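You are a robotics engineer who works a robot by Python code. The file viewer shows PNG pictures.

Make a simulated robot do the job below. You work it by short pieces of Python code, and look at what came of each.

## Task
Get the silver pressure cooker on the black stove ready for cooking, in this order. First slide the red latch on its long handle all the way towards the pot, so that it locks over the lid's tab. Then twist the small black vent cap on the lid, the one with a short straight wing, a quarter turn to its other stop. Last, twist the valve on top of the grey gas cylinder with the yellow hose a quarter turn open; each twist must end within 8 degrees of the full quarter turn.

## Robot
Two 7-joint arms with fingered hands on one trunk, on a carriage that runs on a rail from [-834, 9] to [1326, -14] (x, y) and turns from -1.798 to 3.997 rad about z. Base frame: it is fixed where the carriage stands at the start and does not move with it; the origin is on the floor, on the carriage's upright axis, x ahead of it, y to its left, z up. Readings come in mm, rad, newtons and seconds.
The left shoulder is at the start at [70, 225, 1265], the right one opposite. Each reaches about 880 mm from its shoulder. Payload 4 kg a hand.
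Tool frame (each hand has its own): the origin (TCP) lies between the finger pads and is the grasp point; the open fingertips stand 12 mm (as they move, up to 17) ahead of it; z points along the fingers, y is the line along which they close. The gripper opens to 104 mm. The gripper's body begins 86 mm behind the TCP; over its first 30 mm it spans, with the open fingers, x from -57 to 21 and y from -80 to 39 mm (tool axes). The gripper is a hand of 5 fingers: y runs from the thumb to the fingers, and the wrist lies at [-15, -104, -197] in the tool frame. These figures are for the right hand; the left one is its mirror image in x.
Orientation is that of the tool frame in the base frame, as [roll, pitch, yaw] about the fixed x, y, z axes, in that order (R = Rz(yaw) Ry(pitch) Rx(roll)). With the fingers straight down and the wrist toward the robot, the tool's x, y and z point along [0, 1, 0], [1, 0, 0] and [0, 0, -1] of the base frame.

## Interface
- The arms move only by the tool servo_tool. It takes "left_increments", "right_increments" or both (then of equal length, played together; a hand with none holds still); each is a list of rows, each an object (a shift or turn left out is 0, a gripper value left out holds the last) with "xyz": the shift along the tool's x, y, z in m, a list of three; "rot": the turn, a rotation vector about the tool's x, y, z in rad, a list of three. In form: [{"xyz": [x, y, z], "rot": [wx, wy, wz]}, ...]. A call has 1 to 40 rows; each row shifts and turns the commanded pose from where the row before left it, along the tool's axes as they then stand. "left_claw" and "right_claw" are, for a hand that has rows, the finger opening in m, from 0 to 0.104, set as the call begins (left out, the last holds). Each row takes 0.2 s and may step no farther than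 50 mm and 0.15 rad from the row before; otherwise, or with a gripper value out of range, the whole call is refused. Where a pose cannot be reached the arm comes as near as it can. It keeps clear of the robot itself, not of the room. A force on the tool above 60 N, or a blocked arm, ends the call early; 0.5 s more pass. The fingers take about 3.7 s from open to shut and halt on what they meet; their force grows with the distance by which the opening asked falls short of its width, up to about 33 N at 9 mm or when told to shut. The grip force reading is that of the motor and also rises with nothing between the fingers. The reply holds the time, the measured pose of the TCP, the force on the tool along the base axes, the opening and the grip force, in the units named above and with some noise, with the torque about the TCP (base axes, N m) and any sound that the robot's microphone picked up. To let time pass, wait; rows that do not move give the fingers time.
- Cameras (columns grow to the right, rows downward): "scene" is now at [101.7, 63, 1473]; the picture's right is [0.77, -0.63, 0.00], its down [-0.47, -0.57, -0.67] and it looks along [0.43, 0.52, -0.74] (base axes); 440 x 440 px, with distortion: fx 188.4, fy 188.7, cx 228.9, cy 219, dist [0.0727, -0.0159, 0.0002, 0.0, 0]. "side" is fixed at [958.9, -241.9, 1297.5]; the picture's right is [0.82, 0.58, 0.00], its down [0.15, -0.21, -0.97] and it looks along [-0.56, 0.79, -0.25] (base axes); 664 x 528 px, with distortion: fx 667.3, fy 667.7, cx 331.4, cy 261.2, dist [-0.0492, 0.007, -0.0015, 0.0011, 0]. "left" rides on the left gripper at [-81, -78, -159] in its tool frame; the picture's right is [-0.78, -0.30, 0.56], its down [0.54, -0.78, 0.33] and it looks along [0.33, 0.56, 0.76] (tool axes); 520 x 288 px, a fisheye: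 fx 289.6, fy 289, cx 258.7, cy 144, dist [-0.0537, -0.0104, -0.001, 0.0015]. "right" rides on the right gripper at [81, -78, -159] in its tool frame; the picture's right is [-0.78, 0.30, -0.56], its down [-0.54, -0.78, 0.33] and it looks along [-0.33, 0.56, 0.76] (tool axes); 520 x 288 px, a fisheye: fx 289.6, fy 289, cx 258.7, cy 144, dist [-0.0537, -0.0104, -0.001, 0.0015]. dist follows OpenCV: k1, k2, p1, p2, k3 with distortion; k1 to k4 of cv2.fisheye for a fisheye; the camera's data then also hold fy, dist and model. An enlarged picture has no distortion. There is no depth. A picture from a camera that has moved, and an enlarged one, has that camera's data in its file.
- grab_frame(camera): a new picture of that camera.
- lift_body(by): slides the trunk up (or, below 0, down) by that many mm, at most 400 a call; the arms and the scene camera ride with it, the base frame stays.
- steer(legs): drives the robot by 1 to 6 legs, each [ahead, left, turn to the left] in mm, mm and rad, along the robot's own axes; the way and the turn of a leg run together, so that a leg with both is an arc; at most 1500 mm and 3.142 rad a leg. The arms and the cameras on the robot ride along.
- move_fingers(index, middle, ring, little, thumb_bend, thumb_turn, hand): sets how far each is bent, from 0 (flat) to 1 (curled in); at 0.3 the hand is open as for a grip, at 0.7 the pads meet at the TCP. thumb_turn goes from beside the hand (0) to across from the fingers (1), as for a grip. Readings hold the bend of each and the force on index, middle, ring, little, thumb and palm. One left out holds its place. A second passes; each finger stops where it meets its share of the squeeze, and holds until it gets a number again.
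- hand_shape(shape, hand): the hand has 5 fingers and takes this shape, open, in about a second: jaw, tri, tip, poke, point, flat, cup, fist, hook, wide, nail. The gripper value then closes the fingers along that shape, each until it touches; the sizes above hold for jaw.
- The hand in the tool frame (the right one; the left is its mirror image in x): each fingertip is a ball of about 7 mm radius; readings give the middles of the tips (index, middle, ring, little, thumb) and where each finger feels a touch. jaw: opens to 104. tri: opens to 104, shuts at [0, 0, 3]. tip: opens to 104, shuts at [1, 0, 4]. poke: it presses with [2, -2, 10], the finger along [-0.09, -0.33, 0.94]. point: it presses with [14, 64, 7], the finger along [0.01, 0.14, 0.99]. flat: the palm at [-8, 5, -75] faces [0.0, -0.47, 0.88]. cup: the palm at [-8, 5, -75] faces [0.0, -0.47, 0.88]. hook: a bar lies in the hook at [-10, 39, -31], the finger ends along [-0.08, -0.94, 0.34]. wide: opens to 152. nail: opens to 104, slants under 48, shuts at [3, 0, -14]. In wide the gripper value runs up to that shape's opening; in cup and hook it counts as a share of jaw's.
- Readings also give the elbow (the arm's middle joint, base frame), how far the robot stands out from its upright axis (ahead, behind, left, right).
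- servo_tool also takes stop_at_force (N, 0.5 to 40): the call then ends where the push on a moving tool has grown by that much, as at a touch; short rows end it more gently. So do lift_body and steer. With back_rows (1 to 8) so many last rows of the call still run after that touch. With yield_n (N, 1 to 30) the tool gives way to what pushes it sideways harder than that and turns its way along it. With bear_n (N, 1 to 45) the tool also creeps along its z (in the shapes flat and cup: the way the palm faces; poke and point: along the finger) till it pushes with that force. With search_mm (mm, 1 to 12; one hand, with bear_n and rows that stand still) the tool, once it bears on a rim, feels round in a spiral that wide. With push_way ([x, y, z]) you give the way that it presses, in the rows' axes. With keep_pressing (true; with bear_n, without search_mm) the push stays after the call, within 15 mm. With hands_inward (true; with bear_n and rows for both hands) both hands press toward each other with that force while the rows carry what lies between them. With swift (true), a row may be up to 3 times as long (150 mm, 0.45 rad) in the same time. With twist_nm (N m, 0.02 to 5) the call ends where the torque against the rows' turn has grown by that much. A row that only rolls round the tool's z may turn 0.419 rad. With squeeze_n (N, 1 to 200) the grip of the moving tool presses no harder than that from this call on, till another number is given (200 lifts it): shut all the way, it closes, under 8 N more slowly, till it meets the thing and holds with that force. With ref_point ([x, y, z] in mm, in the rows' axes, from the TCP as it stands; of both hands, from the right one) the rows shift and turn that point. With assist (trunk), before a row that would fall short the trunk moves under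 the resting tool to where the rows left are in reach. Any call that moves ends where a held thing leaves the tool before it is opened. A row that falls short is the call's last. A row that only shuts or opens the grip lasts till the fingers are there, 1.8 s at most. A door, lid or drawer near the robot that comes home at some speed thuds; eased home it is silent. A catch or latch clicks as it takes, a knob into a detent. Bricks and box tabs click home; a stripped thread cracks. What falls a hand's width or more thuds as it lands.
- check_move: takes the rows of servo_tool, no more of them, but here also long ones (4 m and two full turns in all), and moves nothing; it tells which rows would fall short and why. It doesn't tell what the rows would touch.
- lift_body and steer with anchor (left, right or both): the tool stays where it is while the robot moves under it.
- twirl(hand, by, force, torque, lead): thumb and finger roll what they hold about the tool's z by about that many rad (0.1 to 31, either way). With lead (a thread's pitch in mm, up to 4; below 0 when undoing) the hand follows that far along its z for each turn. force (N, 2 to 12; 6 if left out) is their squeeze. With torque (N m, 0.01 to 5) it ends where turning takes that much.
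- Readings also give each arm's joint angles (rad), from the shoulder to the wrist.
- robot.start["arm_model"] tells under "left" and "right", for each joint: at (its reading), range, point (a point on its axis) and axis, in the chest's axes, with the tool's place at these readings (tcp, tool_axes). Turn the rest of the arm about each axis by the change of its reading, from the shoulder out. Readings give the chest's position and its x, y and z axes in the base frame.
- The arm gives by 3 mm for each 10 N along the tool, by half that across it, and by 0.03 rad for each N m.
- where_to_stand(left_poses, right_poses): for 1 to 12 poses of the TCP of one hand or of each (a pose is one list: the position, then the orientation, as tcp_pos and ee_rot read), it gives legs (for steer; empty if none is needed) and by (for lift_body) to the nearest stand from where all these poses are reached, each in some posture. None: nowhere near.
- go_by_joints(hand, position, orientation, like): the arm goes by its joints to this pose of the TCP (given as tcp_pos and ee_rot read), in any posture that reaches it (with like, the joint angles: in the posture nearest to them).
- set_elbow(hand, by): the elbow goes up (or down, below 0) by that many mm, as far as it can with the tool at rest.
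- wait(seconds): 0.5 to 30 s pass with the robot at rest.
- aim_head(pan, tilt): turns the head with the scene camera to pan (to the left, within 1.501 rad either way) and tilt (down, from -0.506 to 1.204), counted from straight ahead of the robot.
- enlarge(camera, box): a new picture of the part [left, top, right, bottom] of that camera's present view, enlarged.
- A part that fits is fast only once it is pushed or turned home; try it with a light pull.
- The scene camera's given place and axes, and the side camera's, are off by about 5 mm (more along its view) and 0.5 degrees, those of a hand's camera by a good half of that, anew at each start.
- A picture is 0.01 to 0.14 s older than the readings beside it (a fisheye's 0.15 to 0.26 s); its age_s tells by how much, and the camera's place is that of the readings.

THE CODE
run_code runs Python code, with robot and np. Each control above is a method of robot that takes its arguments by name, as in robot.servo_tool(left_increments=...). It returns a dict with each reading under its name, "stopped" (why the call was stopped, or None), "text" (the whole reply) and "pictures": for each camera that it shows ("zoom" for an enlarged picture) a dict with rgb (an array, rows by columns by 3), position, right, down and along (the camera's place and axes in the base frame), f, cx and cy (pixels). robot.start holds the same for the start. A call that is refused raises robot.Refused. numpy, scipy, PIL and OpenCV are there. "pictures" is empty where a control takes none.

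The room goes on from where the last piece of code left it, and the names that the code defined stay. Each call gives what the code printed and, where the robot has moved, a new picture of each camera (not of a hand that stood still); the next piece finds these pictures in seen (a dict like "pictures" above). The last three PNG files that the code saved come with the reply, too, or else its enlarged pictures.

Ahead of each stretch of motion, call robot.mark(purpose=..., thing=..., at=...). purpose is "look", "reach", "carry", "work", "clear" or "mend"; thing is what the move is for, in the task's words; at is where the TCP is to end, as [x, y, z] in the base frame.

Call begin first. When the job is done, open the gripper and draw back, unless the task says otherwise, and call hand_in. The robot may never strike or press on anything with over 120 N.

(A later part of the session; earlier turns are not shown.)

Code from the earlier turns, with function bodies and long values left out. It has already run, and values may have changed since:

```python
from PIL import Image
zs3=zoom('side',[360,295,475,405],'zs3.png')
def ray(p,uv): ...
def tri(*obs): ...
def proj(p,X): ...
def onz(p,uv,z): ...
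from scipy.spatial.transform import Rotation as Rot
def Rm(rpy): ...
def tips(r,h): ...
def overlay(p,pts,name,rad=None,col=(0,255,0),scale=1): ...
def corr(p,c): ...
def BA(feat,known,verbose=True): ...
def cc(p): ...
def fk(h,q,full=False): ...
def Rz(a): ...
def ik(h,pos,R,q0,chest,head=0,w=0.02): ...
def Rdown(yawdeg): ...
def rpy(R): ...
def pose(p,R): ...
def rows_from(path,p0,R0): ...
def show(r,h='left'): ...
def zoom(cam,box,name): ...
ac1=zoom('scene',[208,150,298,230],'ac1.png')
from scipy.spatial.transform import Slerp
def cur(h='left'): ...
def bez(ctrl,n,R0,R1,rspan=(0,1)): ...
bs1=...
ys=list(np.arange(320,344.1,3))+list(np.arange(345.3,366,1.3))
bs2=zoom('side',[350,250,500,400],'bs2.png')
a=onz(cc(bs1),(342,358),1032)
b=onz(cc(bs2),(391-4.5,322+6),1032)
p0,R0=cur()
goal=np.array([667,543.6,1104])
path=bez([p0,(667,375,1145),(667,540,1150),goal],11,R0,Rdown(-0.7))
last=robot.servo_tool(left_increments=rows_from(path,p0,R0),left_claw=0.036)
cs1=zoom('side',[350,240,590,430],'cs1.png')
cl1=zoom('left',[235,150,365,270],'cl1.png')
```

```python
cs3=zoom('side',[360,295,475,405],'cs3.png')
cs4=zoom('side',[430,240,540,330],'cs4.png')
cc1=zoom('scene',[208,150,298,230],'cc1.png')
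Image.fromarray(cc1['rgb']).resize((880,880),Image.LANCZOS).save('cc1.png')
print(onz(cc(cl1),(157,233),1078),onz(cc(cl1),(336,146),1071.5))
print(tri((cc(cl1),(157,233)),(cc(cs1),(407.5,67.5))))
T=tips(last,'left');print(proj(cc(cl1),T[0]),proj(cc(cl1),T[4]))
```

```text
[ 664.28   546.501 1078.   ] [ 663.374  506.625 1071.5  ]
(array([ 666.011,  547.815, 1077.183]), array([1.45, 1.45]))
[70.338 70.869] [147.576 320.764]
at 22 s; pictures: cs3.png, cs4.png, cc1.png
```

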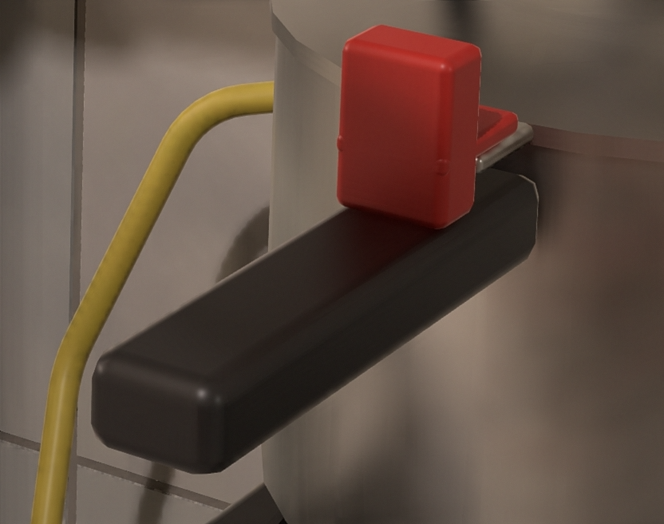

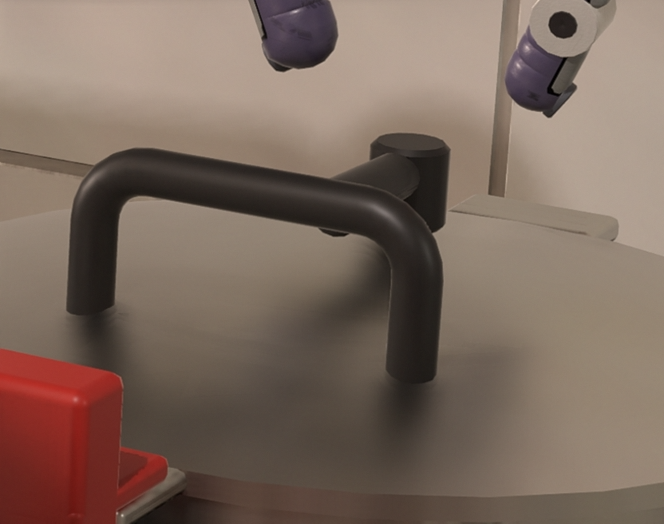

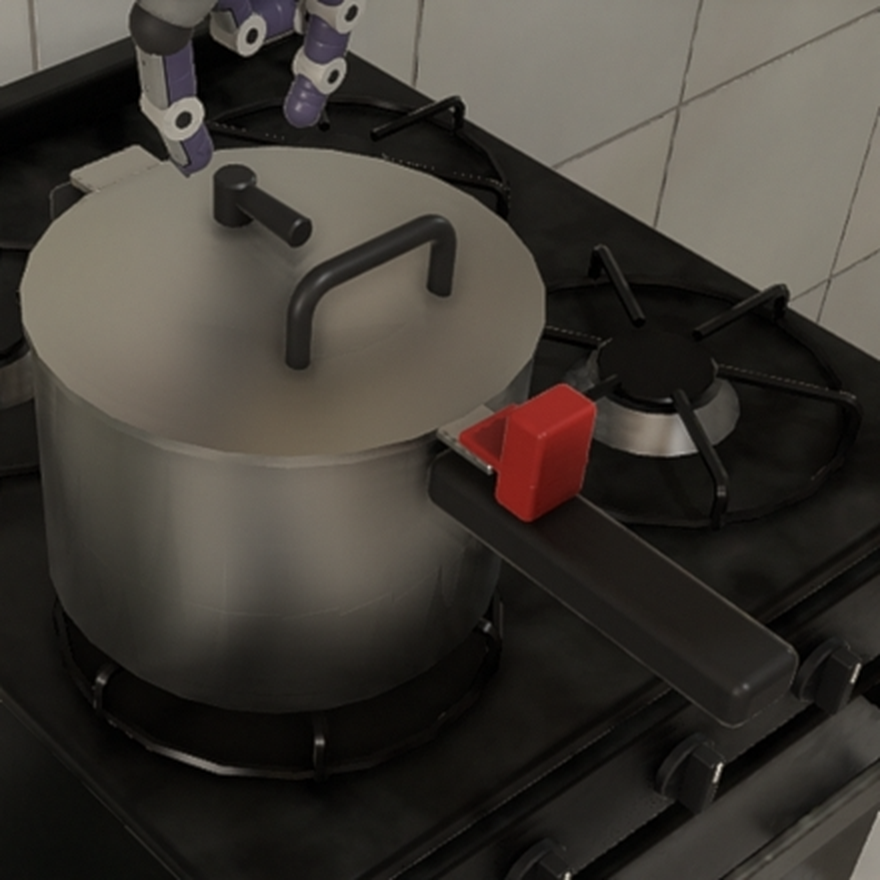

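```python
print('travel',onz(cc(cs3),(440.5,76.5),1070)-onz(cc(zs3),(381,108),1070))
print('cap',*tri((cc(cl1),(157,233)),(cc(cs4),(410,143)),(cc(cc1),(117.2,87.3))))
print('thumb',*tri((cc(cl1),(160,326)),(cc(cs4),(306,37)),(cc(cc1),(99,77))),T[4])
print('index',*tri((cc(cl1),(73,76)),(cc(cs4),(535,80)),(cc(cc1),(151.5,55))),T[0])
hub=np.array([666,547.7,1070.5])
p0,R0=cur()
for s in (1,-1):
    print(robot.check_move(left_increments=rows_from([(hub,Rdown(-5))]+[(hub,Rdown(-5+s*a)) for a in range(10,111,10)],p0,R0))['text'])
```

```text
travel [ 1.214 26.007  0.   ]
cap [ 666.082  547.777 1077.796] [1.796 1.186 0.792]
thumb [ 642.74   543.041 1098.831] [1.941 1.28  1.132] [ 641.812  543.745 1101.168]
index [ 695.422  542.565 1097.389] [0.488 0.194 0.338] [ 694.977  541.739 1099.33 ]
every row is in reach
left fingertips at the last pose, as now bent (base frame): [[659.0, 575.0, 1066.0], [658.0, 544.0, 1118.0], [644.0, 535.0, 1126.0], [634.0, 532.0, 1133.0], [673.0, 524.0, 1068.0]]
left hand would fall short: row 11, 12 (row 11: joint 1, 5 at its end (1 is at the shoulder); short by 3.0 mm and 0.105 rad; another posture of the arm reaches the last pose; with assist the robot looks for a place from which the rows are in reach)
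left fingertips at the last pose, as now bent (base frame): [[655.0, 524.0, 1066.0], [676.0, 548.0, 1118.0], [692.0, 545.0, 1126.0], [702.0, 541.0, 1133.0], [677.0, 572.0, 1068.0]]
at 22 s; pictures: scene, side
```

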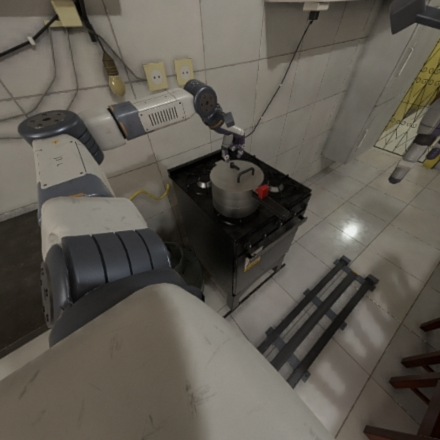

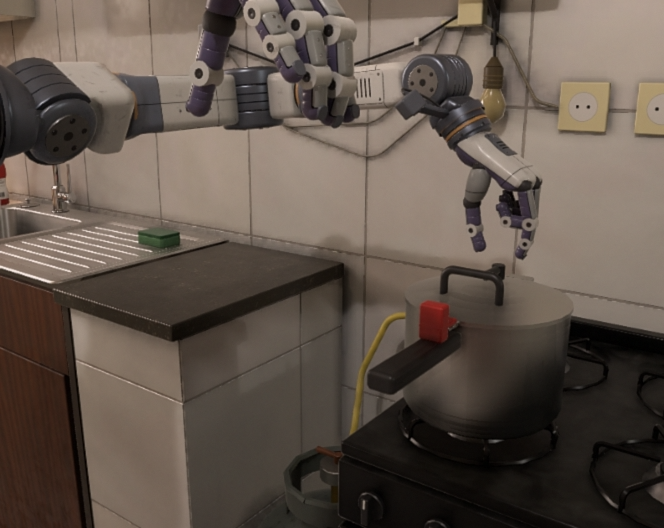

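```python
import cv2
def track(pa,pb,box,up=4,guess=(0,0),rad=14):
    x0,y0,x1,y1=box
    A=cv2.resize(pa['rgb'],None,fx=up,fy=up,interpolation=cv2.INTER_CUBIC);B=cv2.resize(pb['rgb'],None,fx=up,fy=up,interpolation=cv2.INTER_CUBIC)
    t=A[y0*up:y1*up,x0*up:x1*up]
    X0=max(0,x0+guess[0]-rad);Y0=max(0,y0+guess[1]-rad)
    s=B[Y0*up:(y1+guess[1]+rad)*up,X0*up:(x1+guess[0]+rad)*up]
    m=cv2.matchTemplate(s,t,cv2.TM_CCOEFF_NORMED);_,v,_,l=cv2.minMaxLoc(m)
    return np.array([l[0]/up+X0-x0,l[1]/up+Y0-y0]),round(v,2)
def redness(p):
    a=p['rgb'].astype(float);r=np.clip((a[...,0]-1.45*a[...,1]-5)/35,0,1)
    return {'rgb':np.repeat((r*255).astype(np.uint8)[...,None],3,2)}
dl_s=track(redness(zs3),redness(cs3),(265,55,425,130),guess=(66,-39));print('latch side',dl_s)
dl_s2=track(redness(zs3),redness(cs3),(262,225,420,285),guess=(66,-46));print('latch side low',dl_s2)
dh_s=track(zs3,cs3,(100,380,240,495),guess=(5,-11));print('handle end side',dh_s)
dr_s=track(zs3,cs3,(495,190,550,290),guess=(6,-8));print('handle root side',dr_s)
dl_c=track(redness(ac1),redness(cc1),(260,210,340,290),guess=(-36,-24));print('latch scene',dl_c)
dh_c=track(ac1,cc1,(365,325,398,360),guess=(-8,-4));print('handle end scene',dh_c)
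dr_c=track(ac1,cc1,(215,212,234,245),guess=(-5,-3));print('handle root scene',dr_c)
print('bg scene',track(ac1,cc1,(300,120,420,200)))
def tr2(us,uc,ds,dc):
    a=tri((cc(zs3),us),(cc(ac1),uc));b=tri((cc(zs3),np.array(us)+ds),(cc(ac1),np.array(uc)+dc));return a[0],b[0]-a[0],a[1],b[1]
print('latch',tr2((345,170),(308,250),(dl_s[0]+dl_s2[0])/2,dl_c[0]))
print('hend',tr2((160,430),(390,348),dh_s[0],dh_c[0]))
print('hroot',tr2((480,200),(236,232),dr_s[0],dr_c[0]))
print('pushed vs now:');cs2=zoom('side',[350,250,500,400],'cs2.png')
print(track(redness(bs2),redness(cs2),(305,285,420,330)),track(bs2,cs2,(135,420,260,510)))
cc3=zoom('scene',[245,180,281,212],'cc3.png')
cr3=zoom('right',[0,95,50,155],'cr3.png')
cl3=zoom('left',[430,85,490,150],'cl3.png')
```

```text
latch side (array([ 67.25, -39.25]), 0.97)
latch side low (array([ 64.5 , -47.75]), 0.96)
handle end side (array([  3.75, -11.5 ]), 0.95)
handle root side (array([ 5.5 , -7.25]), 1.0)
latch scene (array([-35.75, -24.  ]), 0.97)
handle end scene (array([-8.25, -2.75]), 0.91)
handle root scene (array([-5.75, -3.  ]), 0.99)
bg scene (array([0.  , 0.25]), 1.0)
latch (array([ 664.558,  344.386, 1051.541]), array([-0.532, 32.774,  0.221]), array([0.145, 0.145]), array([0.156, 0.156]))
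hend (array([ 665.006,  265.74 , 1019.878]), array([-2.181,  5.097, -0.049]), array([0.825, 0.825]), array([0.838, 0.838]))
hroot (array([ 666.33 ,  410.861, 1023.569]), array([-0.95 ,  5.061,  0.05 ]), array([0.466, 0.466]), array([0.427, 0.427]))
pushed vs now:
(array([0., 0.]), 1.0) (array([0., 0.]), 1.0)
at 22 s; pictures: cc3.png, cr3.png, cl3.png
```

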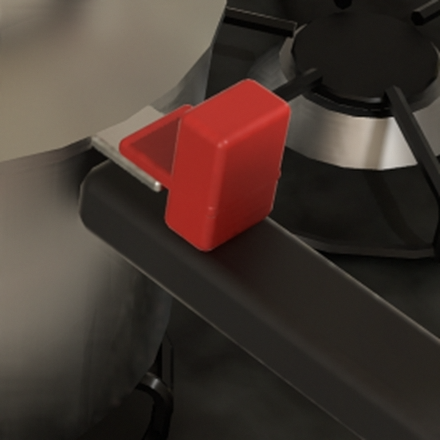

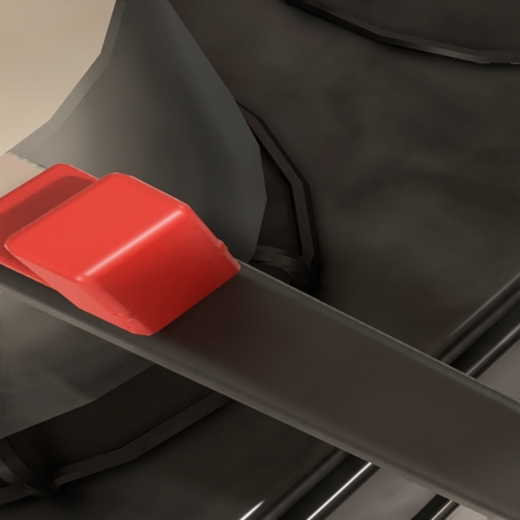

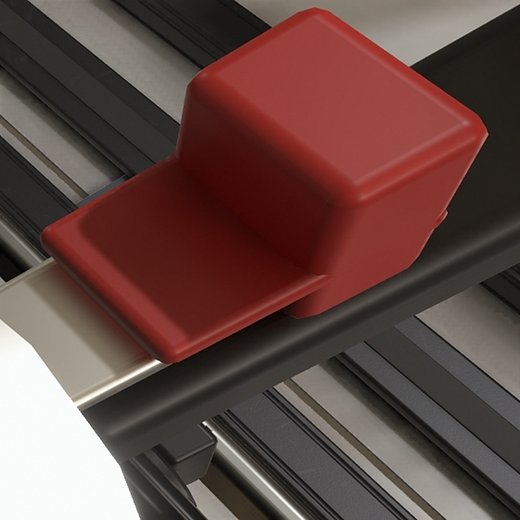

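```python
hub=np.array([665.6,547.8,1072.0])
p0,R0=cur()
path=bez([p0,(hub[0],hub[1],1092),hub],5,R0,Rdown(-1))
robot.mark(purpose='reach',thing='black vent cap on the lid',at=hub.tolist())
last=robot.servo_tool(left_increments=rows_from(path,p0,R0),left_claw=0.027);print(last['stopped'],last['left_tcp_pos'],last['left_contact_force'],tips(last,'left')[[0,4]])
last=robot.servo_tool(left_increments=[{}],left_claw=0.0,squeeze_n=12);show(last)
print(tips(last,'left')[[0,4]])
dl1=zoom('left',[215,150,345,270],'dl1.png')
ds4=zoom('side',[430,240,540,330],'ds4.png')
dc1=zoom('scene',[208,150,298,230],'dc1.png')
```

```text
None [666.7, 548.0, 1071.8] [-0.5, 0.1, -1.0] [[ 689.699  547.539 1067.414]
 [ 645.601  548.019 1068.788]]
stopped: None
time_s: 25.0
left_tcp_pos: [667.0, 548.5, 1071.3]
left_ee_rot: [3.141, 0.003, 1.56]
left_contact_force: [0.8, 0.4, 1.0]
left_mean force: [0.46, 0.23, 0.0]
left_torque: [0.0, -0.05, 0.03]
left_width: 12.8
left_finger_force: 12.1
left_shape: tip
left_bend: [0.64, 0.96, 0.98, 0.99, 0.65, 1.0]
left_finger forces: [11.7, 0.0, 0.1, 0.0, 10.7, 0.0]
left_fingertips: [[-1.4, 12.2, 4.2], [8.5, -3.0, -51.5], [25.0, -7.1, -60.0], [36.3, -7.8, -66.1], [-0.5, -13.2, 2.8]]
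left_touch: [[-1.4, 8.7, 4.3], -, -, -, [-1.0, -8.2, 3.5]]
left_joint angles: [-0.562, 1.578, 0.567, 1.623, 1.545, -0.93, 0.056]
left_elbow: [240.2, 563.0, 1270.5]
left joints allow a turn about the tool's z of: [1.571, -3.142]
trunk travel left (down, up): [-760.0, 180.0]
robot x, y, heading: [147.4, 0.2, -0.002]
chest position: [151.1, -1.1, 1265.2]
head pan, tilt: [0.885, 0.834]
[[ 679.187  546.956 1067.111]
 [ 653.797  548.134 1068.494]]
at 25 s; pictures: scene, left, side, dl1.png, ds4.png, dc1.png
```

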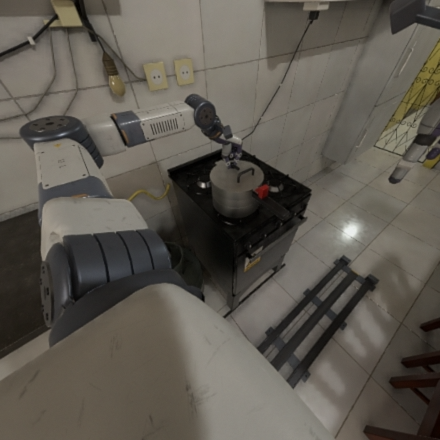

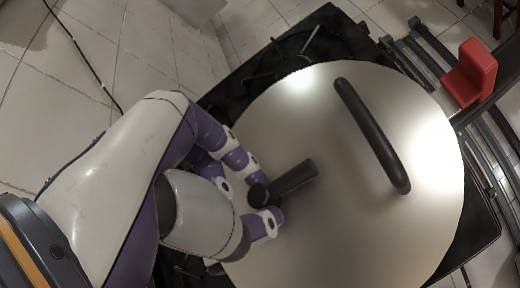

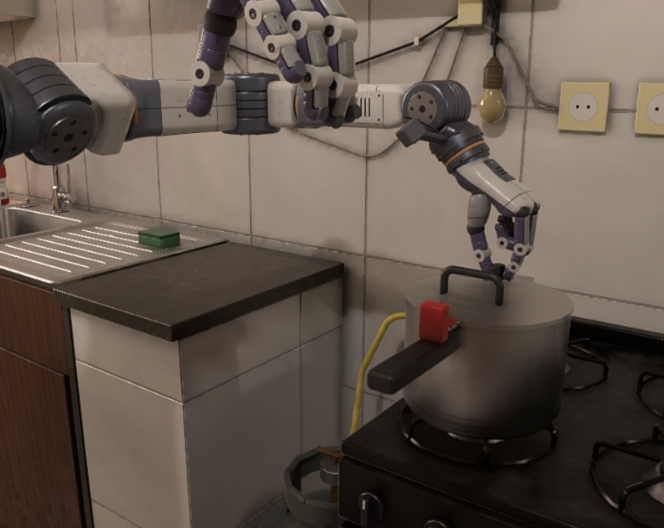

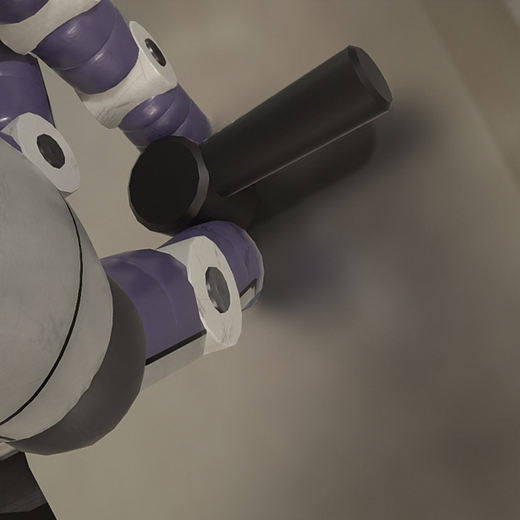

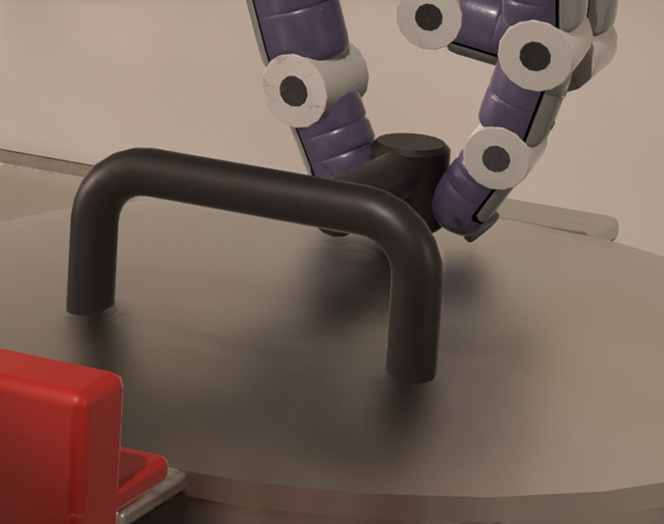

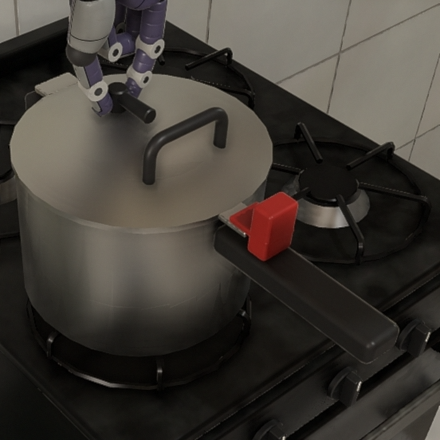

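```python
robot.mark(purpose='work',thing='black vent cap on the lid',at=[666.5,548,1071.5])
rows=[{'rot':[0,0,-a]} for a in [0.02,0.03,0.035,0.04,0.045,0.045,0.045]]
last=robot.servo_tool(left_increments=rows,twist_nm=0.14,ref_point=[-0.9,-0.3,0]);show(last)
el1=zoom('left',[215,150,345,270],'el1.png')
es4=zoom('side',[430,240,540,330],'es4.png')
ec1=zoom('scene',[208,150,298,230],'ec1.png')
```

```text
stopped: None
time_s: 26.9
left_tcp_pos: [667.2, 548.2, 1071.7]
left_ee_rot: [3.135, 0.006, 1.814]
left_contact_force: [0.6, -1.0, 0.1]
left_torque: [0.01, 0.03, -0.01]
left_width: 10.7
left_finger_force: 11.9
left_shape: tip
left_bend: [0.65, 1.0, 1.0, 1.0, 0.66, 1.0]
left_finger forces: [11.3, 0.0, 0.0, 0.0, 10.8, 0.0]
left_fingertips: [[-2.3, 13.2, 4.4], [8.2, -2.3, -57.2], [25.1, -3.8, -65.2], [37.2, -5.9, -70.1], [1.2, -12.8, 2.8]]
left_touch: [[-2.2, 8.0, 4.3], -, -, -, [0.6, -8.2, 3.2]]
left_joint angles: [-0.55, 1.573, 0.559, 1.709, 1.302, -0.979, 0.464]
left_elbow: [239.6, 563.6, 1264.6]
left joints allow a turn about the tool's z of: [1.92, -2.793]
trunk travel left (down, up): [-760.0, 180.0]
robot x, y, heading: [147.4, 0.2, -0.002]
chest position: [151.0, -1.3, 1265.2]
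head pan, tilt: [0.885, 0.834]
at 27 s; pictures: scene, left, side, el1.png, es4.png, ec1.png
```

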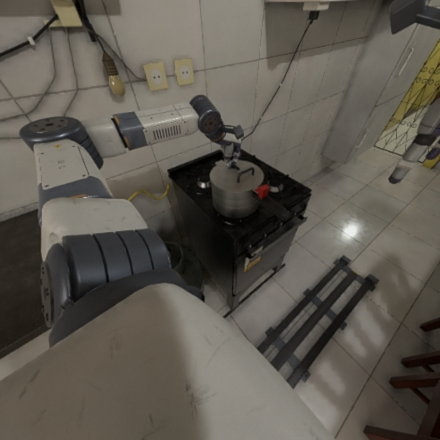

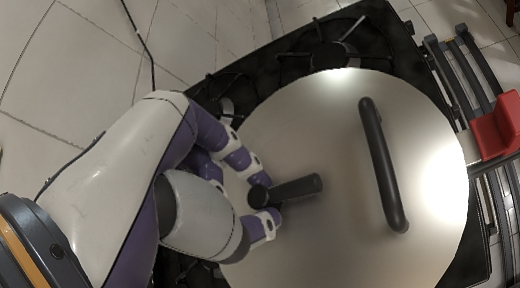

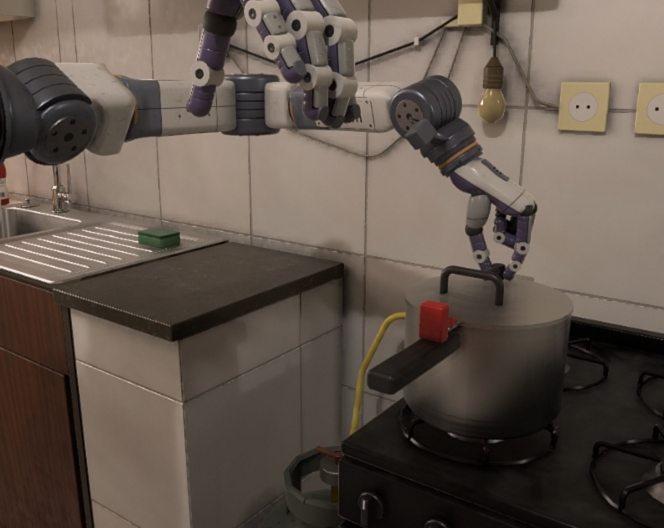

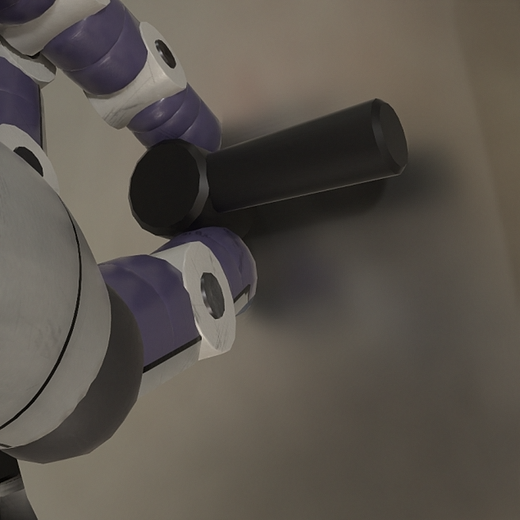

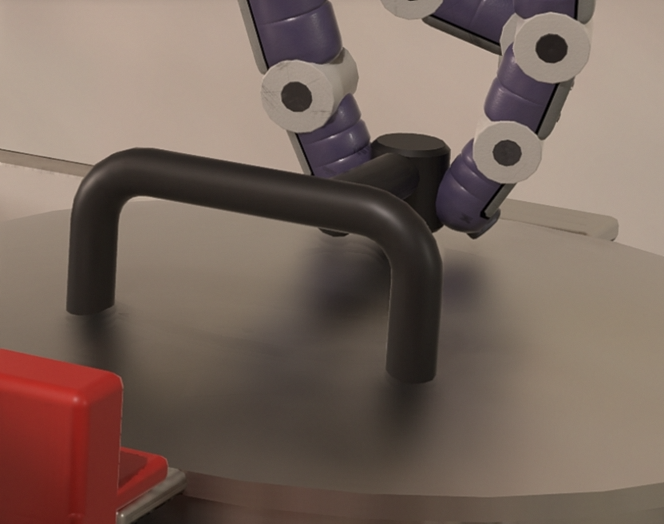

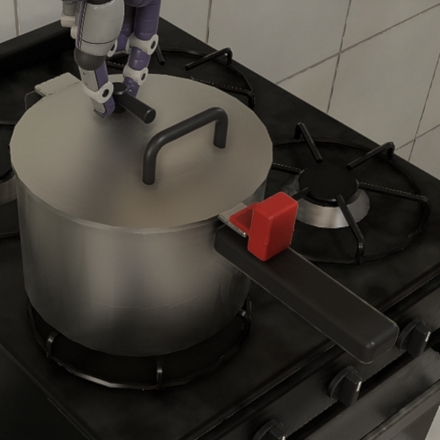

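```python
print('wing tip',*tri((cc(dl1),(371,77)),(cc(el1),(394,135)),(cc(cl1),(336,146)),(cc(ec1),(150.3,115.8))))
print('cap',*tri((cc(dl1),(165,185)),(cc(el1),(165,186)),(cc(cl1),(157,233)),(cc(cs4),(410,143)),(cc(cc1),(117.2,87.3))))
hub=np.array([666.2,547.7,1074.0]);rw=30
def wingpose(a): # a: cap angle from its start, deg, anticlockwise
    h=np.radians(-91+a);return hub+rw*np.array([np.cos(h),np.sin(h),0]),Rdown(-1+a)
p0,R0=cur();g,Rg=wingpose(0)
sl=Slerp([0,1],Rot.from_matrix([R0,Rg]))
path=[(p0+(g-p0)*u,sl(v).as_matrix()) for u,v in [(0,.15),(0,.45),(.08,.75),(.3,.95),(.62,1),(.88,1),(1,1)]]
robot.mark(purpose='mend',thing='black vent cap on the lid',at=g.tolist())
last=robot.servo_tool(left_increments=rows_from(path,p0,R0),left_claw=0.022);print(last['stopped'],last['left_tcp_pos'],last['left_contact_force'],tips(last,'left')[[0,4]])
last=robot.servo_tool(left_increments=[{}],left_claw=0.012);show(last)
print(tips(last,'left')[[0,4]])
fl1=zoom('left',[200,150,330,270],'fl1.png')
fs4=zoom('side',[430,240,540,330],'fs4.png')
fc1=zoom('scene',[208,150,298,230],'fc1.png')
```

```text
wing tip [ 662.493  505.967 1075.559] [1.483 0.934 0.696 0.832]
cap [ 665.528  548.274 1077.479] [1.345 0.722 1.584 1.554 1.294]
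None [663.7, 519.9, 1075.5] [-0.7, -0.5, -0.6] [[ 681.588  519.339 1070.969]
 [ 645.114  521.72  1072.741]]
stopped: None
time_s: 31.0
left_tcp_pos: [665.6, 517.9, 1074.6]
left_ee_rot: [-3.14, -0.007, 1.56]
left_contact_force: [-1.0, 0.7, -0.1]
left_mean force: [-0.05, 0.04, 0.07]
left_torque: [-0.01, 0.01, 0.0]
left_width: 14.0
left_finger_force: 9.0
left_shape: tip
left_bend: [0.68, 1.0, 1.0, 1.0, 0.65, 1.0]
left_finger forces: [6.8, 0.1, 0.1, 0.0, 7.1, 0.0]
left_fingertips: [[-1.3, 10.6, 2.7], [8.7, -1.5, -58.0], [25.9, -6.1, -64.4], [36.7, -6.0, -70.2], [-1.0, -11.3, 2.6]]
left_touch: [[-0.5, 6.0, 2.1], -, -, -, [-1.0, -5.9, 0.9]]
left_joint angles: [-0.532, 1.58, 0.545, 1.721, 1.468, -0.946, 0.178]
left_elbow: [242.6, 564.1, 1269.8]
left joints allow a turn about the tool's z of: [2.094, -3.316]
trunk travel left (down, up): [-760.0, 180.0]
robot x, y, heading: [147.4, 0.2, -0.002]
chest position: [151.0, -1.2, 1265.2]
head pan, tilt: [0.885, 0.834]
[[ 676.181  516.505 1071.874]
 [ 654.286  517.04  1072.011]]
at 31 s; pictures: scene, left, side, fl1.png, fs4.png, fc1.png
```

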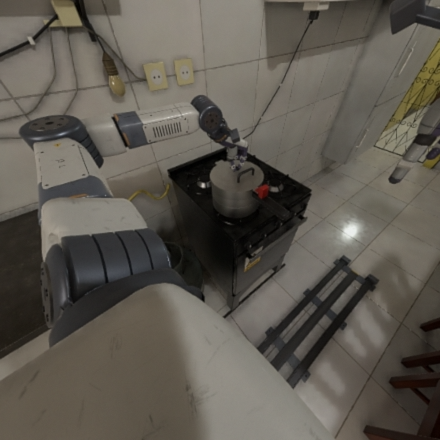

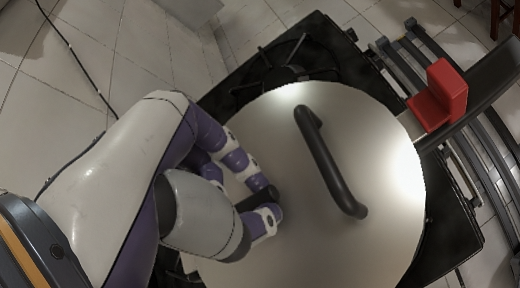

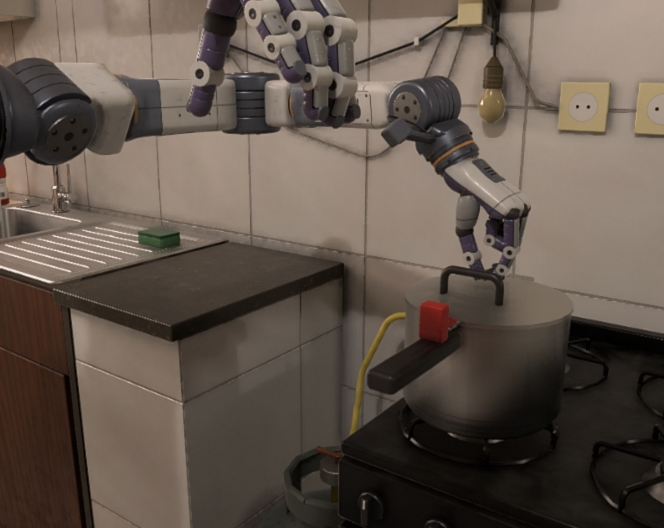

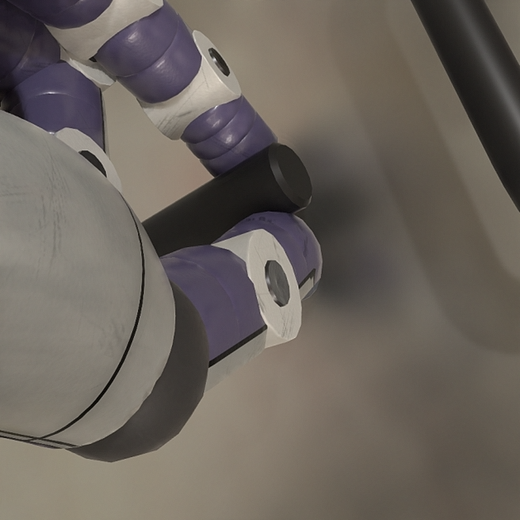

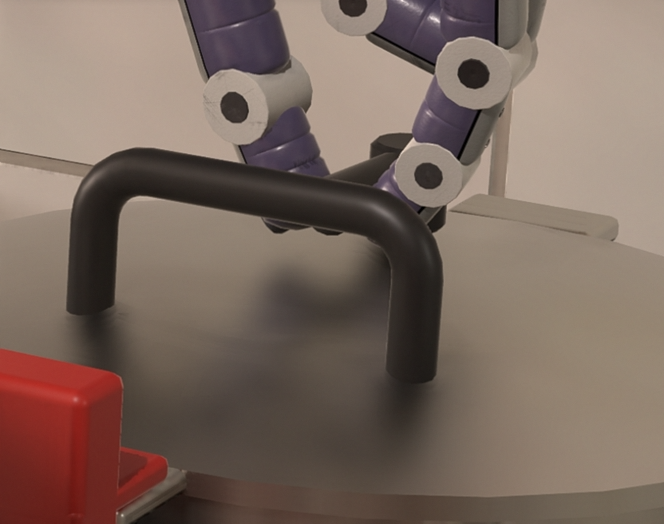

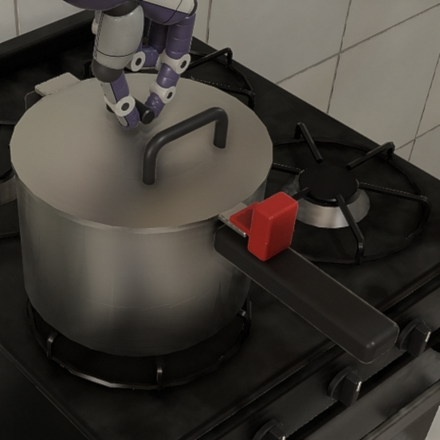

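```python
hub=np.array([666.2,547.9,1074.6])
p0,R0=cur();refc=R0.T@(hub-p0);refc[2]=0;print(refc)
robot.mark(purpose='work',thing='black vent cap on the lid',at=wingpose(90)[0].tolist())
rows=[{'rot':[0,0,-a]} for a in [0.025,0.035,0.035,0.035,0.035,0.035,0.035]]+[{},{}]
last=robot.servo_tool(left_increments=rows,stop_at_force=3.5,ref_point=refc.tolist());show(last)
print(tips(last,'left')[[0,4]])
gl1=zoom('left',[200,150,330,270],'gl1.png')
gs4=zoom('side',[430,240,540,330],'gs4.png')
gc1=zoom('scene',[208,150,298,230],'gc1.png')
```

```text
[30.004  0.276  0.   ]
stopped: stopped in row 9 (left hand): the held thing left the tool; the commanded pose is now the measured one
time_s: 33.2
left_tcp_pos: [670.5, 519.4, 1076.0]
left_ee_rot: [-3.142, -0.003, 1.789]
left_contact_force: [-3.0, 0.1, -0.8]
left_mean force: [-3.6, 0.69, 0.51]
left_torque: [0.04, -0.01, -0.07]
left_width: 14.3
left_finger_force: 0.1
left_shape: tip
left_bend: [0.65, 0.93, 0.95, 0.96, 0.65, 1.0]
left_finger forces: [0.0, 0.0, 0.1, 0.1, 2.5, 0.1]
left_fingertips: [[0.0, 13.4, 4.3], [9.1, -4.4, -46.8], [24.9, -6.8, -54.5], [37.2, -7.9, -62.1], [1.2, -16.3, 3.0]]
left_touch: [-, -, -, -, [-1.4, -9.7, 3.2]]
left_joint angles: [-0.538, 1.627, 0.518, 1.768, 1.293, -0.969, 0.546]
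left_elbow: [251.0, 558.3, 1284.0]
left joints allow a turn about the tool's z of: [2.094, -2.967]
trunk travel left (down, up): [-761.0, 179.0]
robot x, y, heading: [147.4, 0.2, -0.002]
chest position: [149.3, -2.4, 1265.8]
head pan, tilt: [0.885, 0.834]
stopped in row 9 (left hand): the held thing left the tool; the commanded pose is now the measured one
[[ 683.581  522.314 1071.705]
 [ 654.326  517.052 1072.997]]
at 33 s; pictures: scene, left, side, gl1.png, gs4.png, gc1.png
```

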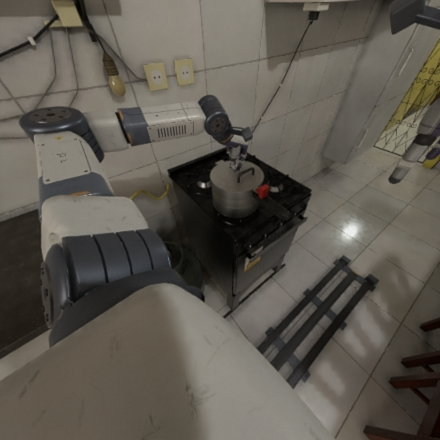

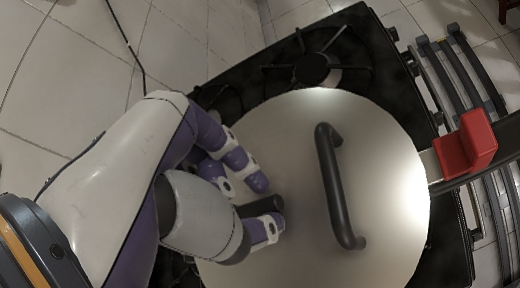

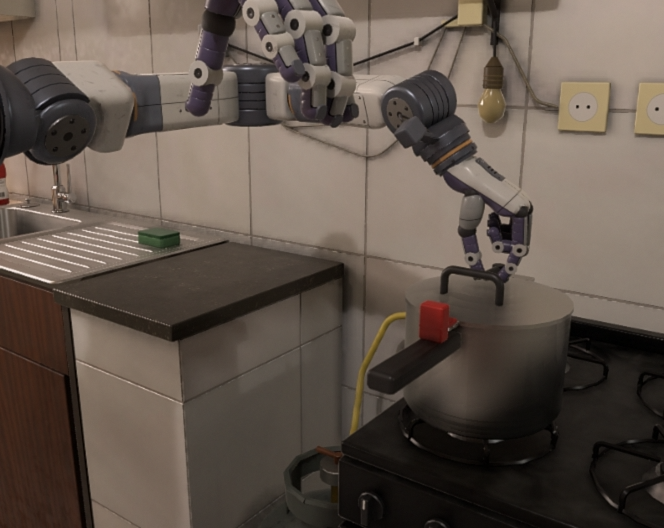

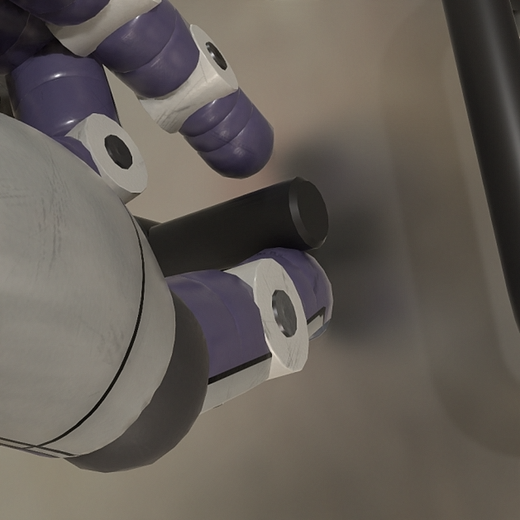

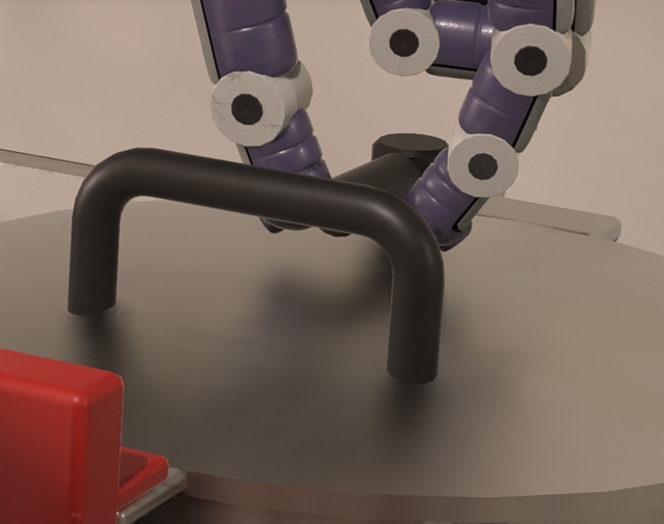

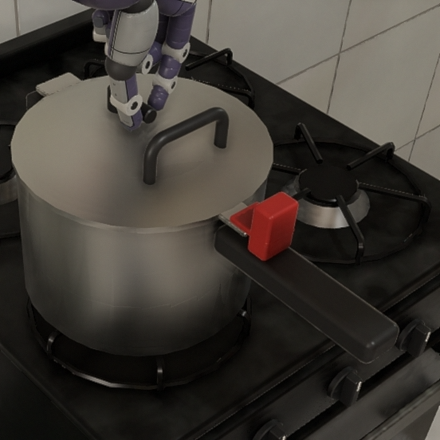

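```python
hub=np.array([666.6,547.9,1075.5])
def wp(a,yaw):
    h=np.radians(-91+a);return hub+rw*np.array([np.cos(h),np.sin(h),0]),Rdown(yaw)
p0,R0=cur()
print(robot.check_move(left_increments=rows_from([wp(a,4+a*0.92) for a in range(0,-101,-10)],p0,R0))['text'])
path=[wp(a,4+a*0.92) for a in (7,4,1,-2,-5,-8,-11,-14,-17,-20)]
robot.mark(purpose='work',thing='black vent cap on the lid',at=wp(-92,0)[0].tolist())
last=robot.servo_tool(left_increments=rows_from(path,p0,R0),stop_at_force=7);show(last)
print(tips(last,'left')[[0,4]])
hl1=zoom('left',[200,150,330,270],'hl1.png')
hs4=zoom('side',[430,240,540,330],'hs4.png')
hc1=zoom('scene',[208,150,298,230],'hc1.png')
```

```text
every row is in reach
left fingertips at the last pose, as now bent (base frame): [[638.0, 541.0, 1071.0], [647.0, 558.0, 1122.0], [663.0, 562.0, 1130.0], [675.0, 563.0, 1137.0], [639.0, 570.0, 1072.0]]
stopped: None
time_s: 35.8
left_tcp_pos: [656.6, 519.2, 1075.7]
left_ee_rot: [3.138, -0.004, 1.318]
left_contact_force: [0.8, 0.0, 0.6]
left_torque: [-0.02, -0.02, 0.0]
left_width: 11.5
left_finger_force: 0.0
left_shape: tip
left_bend: [0.65, 0.93, 0.95, 0.96, 0.65, 1.0]
left_finger forces: [0.7, 0.0, 0.0, 0.1, 0.0, 0.0]
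left_fingertips: [[-1.5, 12.8, 3.9], [9.1, -4.4, -46.8], [24.9, -6.8, -54.5], [37.2, -7.9, -62.1], [-0.7, -13.7, 3.2]]
left_touch: [[-0.5, 6.4, 2.6], -, -, -, -]
left_joint angles: [-0.492, 1.562, 0.522, 1.649, 1.695, -0.963, -0.22]
left_elbow: [238.5, 563.6, 1263.6]
left joints allow a turn about the tool's z of: [2.443, -3.665]
trunk travel left (down, up): [-761.0, 179.0]
robot x, y, heading: [147.4, 0.2, -0.002]
chest position: [149.9, -1.8, 1265.7]
head pan, tilt: [0.885, 0.834]
[[ 668.635  514.558 1071.84 ]
 [ 643.175  521.958 1072.448]]
at 36 s; pictures: scene, left, side, hl1.png, hs4.png, hc1.png
```

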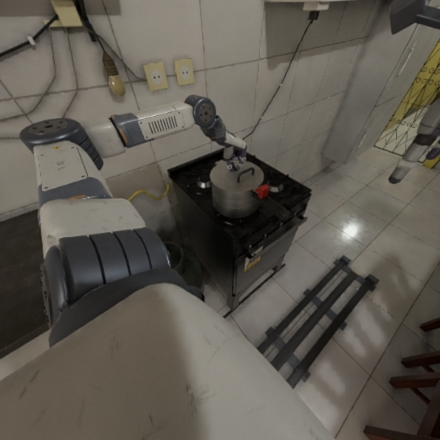

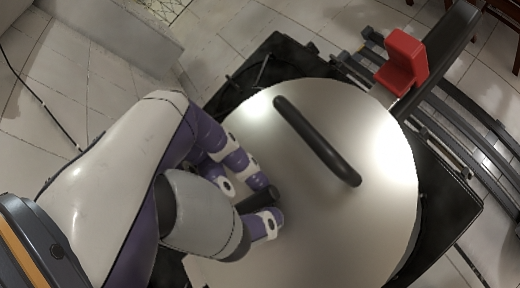

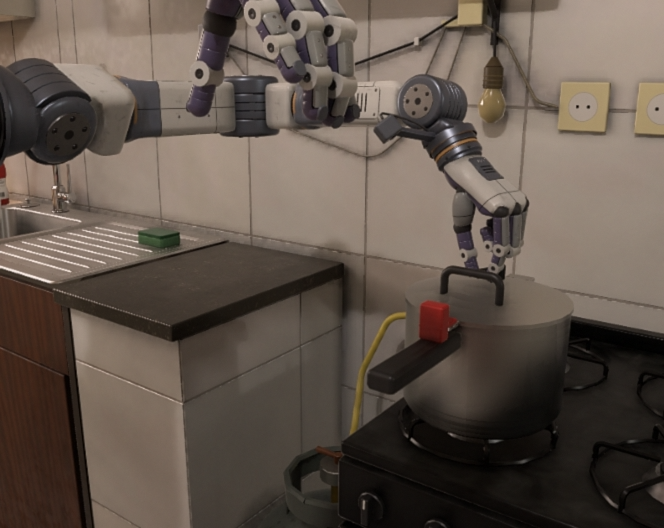

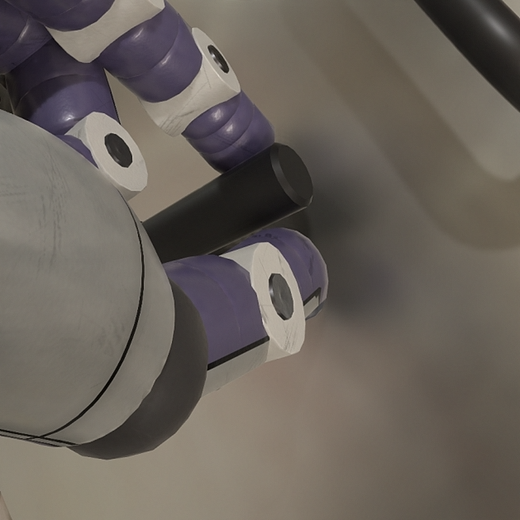

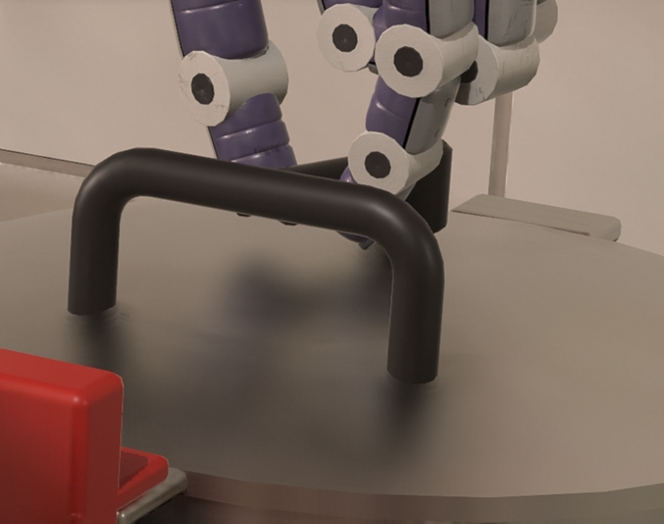

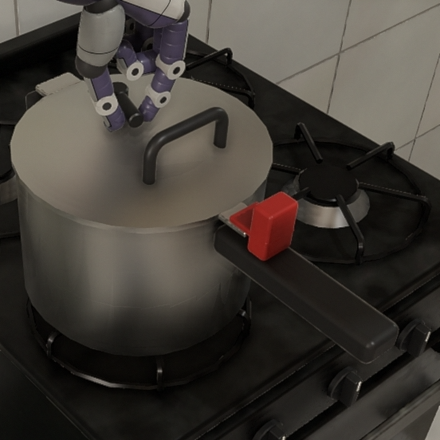

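```python
p0,R0=cur()
As=[-23,-28,-34,-41,-48,-55,-62,-69,-75,-80,-84,-87,-89.5,-91.5,-93.5,-95.5,-97]
path=[wp(a,4+a*0.92) for a in As]
robot.mark(purpose='work',thing='black vent cap on the lid',at=path[-1][0].tolist())
last=robot.servo_tool(left_increments=rows_from(path,p0,R0)+[{},{}],stop_at_force=2.5);show(last)
print(tips(last,'left')[[0,4]])
il1=zoom('left',[200,150,330,270],'il1.png')
is4=zoom('side',[430,240,540,330],'is4.png')
ic1=zoom('scene',[208,150,298,230],'ic1.png')
```

```text
stopped: None
time_s: 39.8
left_tcp_pos: [636.7, 551.2, 1076.2]
left_ee_rot: [3.137, 0.002, 0.081]
left_contact_force: [0.4, -1.8, -0.7]
left_mean force: [-0.07, -2.11, -0.73]
left_torque: [0.01, 0.01, 0.02]
left_width: 11.4
left_finger_force: 0.1
left_shape: tip
left_bend: [0.63, 0.93, 0.95, 0.96, 0.65, 1.0]
left_finger forces: [2.1, 0.0, 0.0, 0.0, 0.0, 0.0]
left_fingertips: [[0.1, 13.5, 4.1], [9.1, -4.4, -46.8], [24.9, -6.8, -54.5], [37.2, -7.9, -62.1], [-0.7, -13.7, 3.2]]
left_touch: [[0.7, 9.0, 3.0], -, -, -, -]
left_joint angles: [-1.018, 1.993, 0.616, 0.935, 2.634, -1.573, -1.922]
left_elbow: [356.7, 530.5, 1333.2]
left joints allow a turn about the tool's z of: [1.047, -4.712]
trunk travel left (down, up): [-761.0, 179.0]
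robot x, y, heading: [147.4, 0.2, -0.002]
chest position: [149.4, -3.2, 1264.4]
head pan, tilt: [0.885, 0.834]
[[ 637.885  537.733 1072.162]
 [ 634.889  564.783 1072.939]]
at 40 s; pictures: scene, left, side, il1.png, is4.png, ic1.png
```

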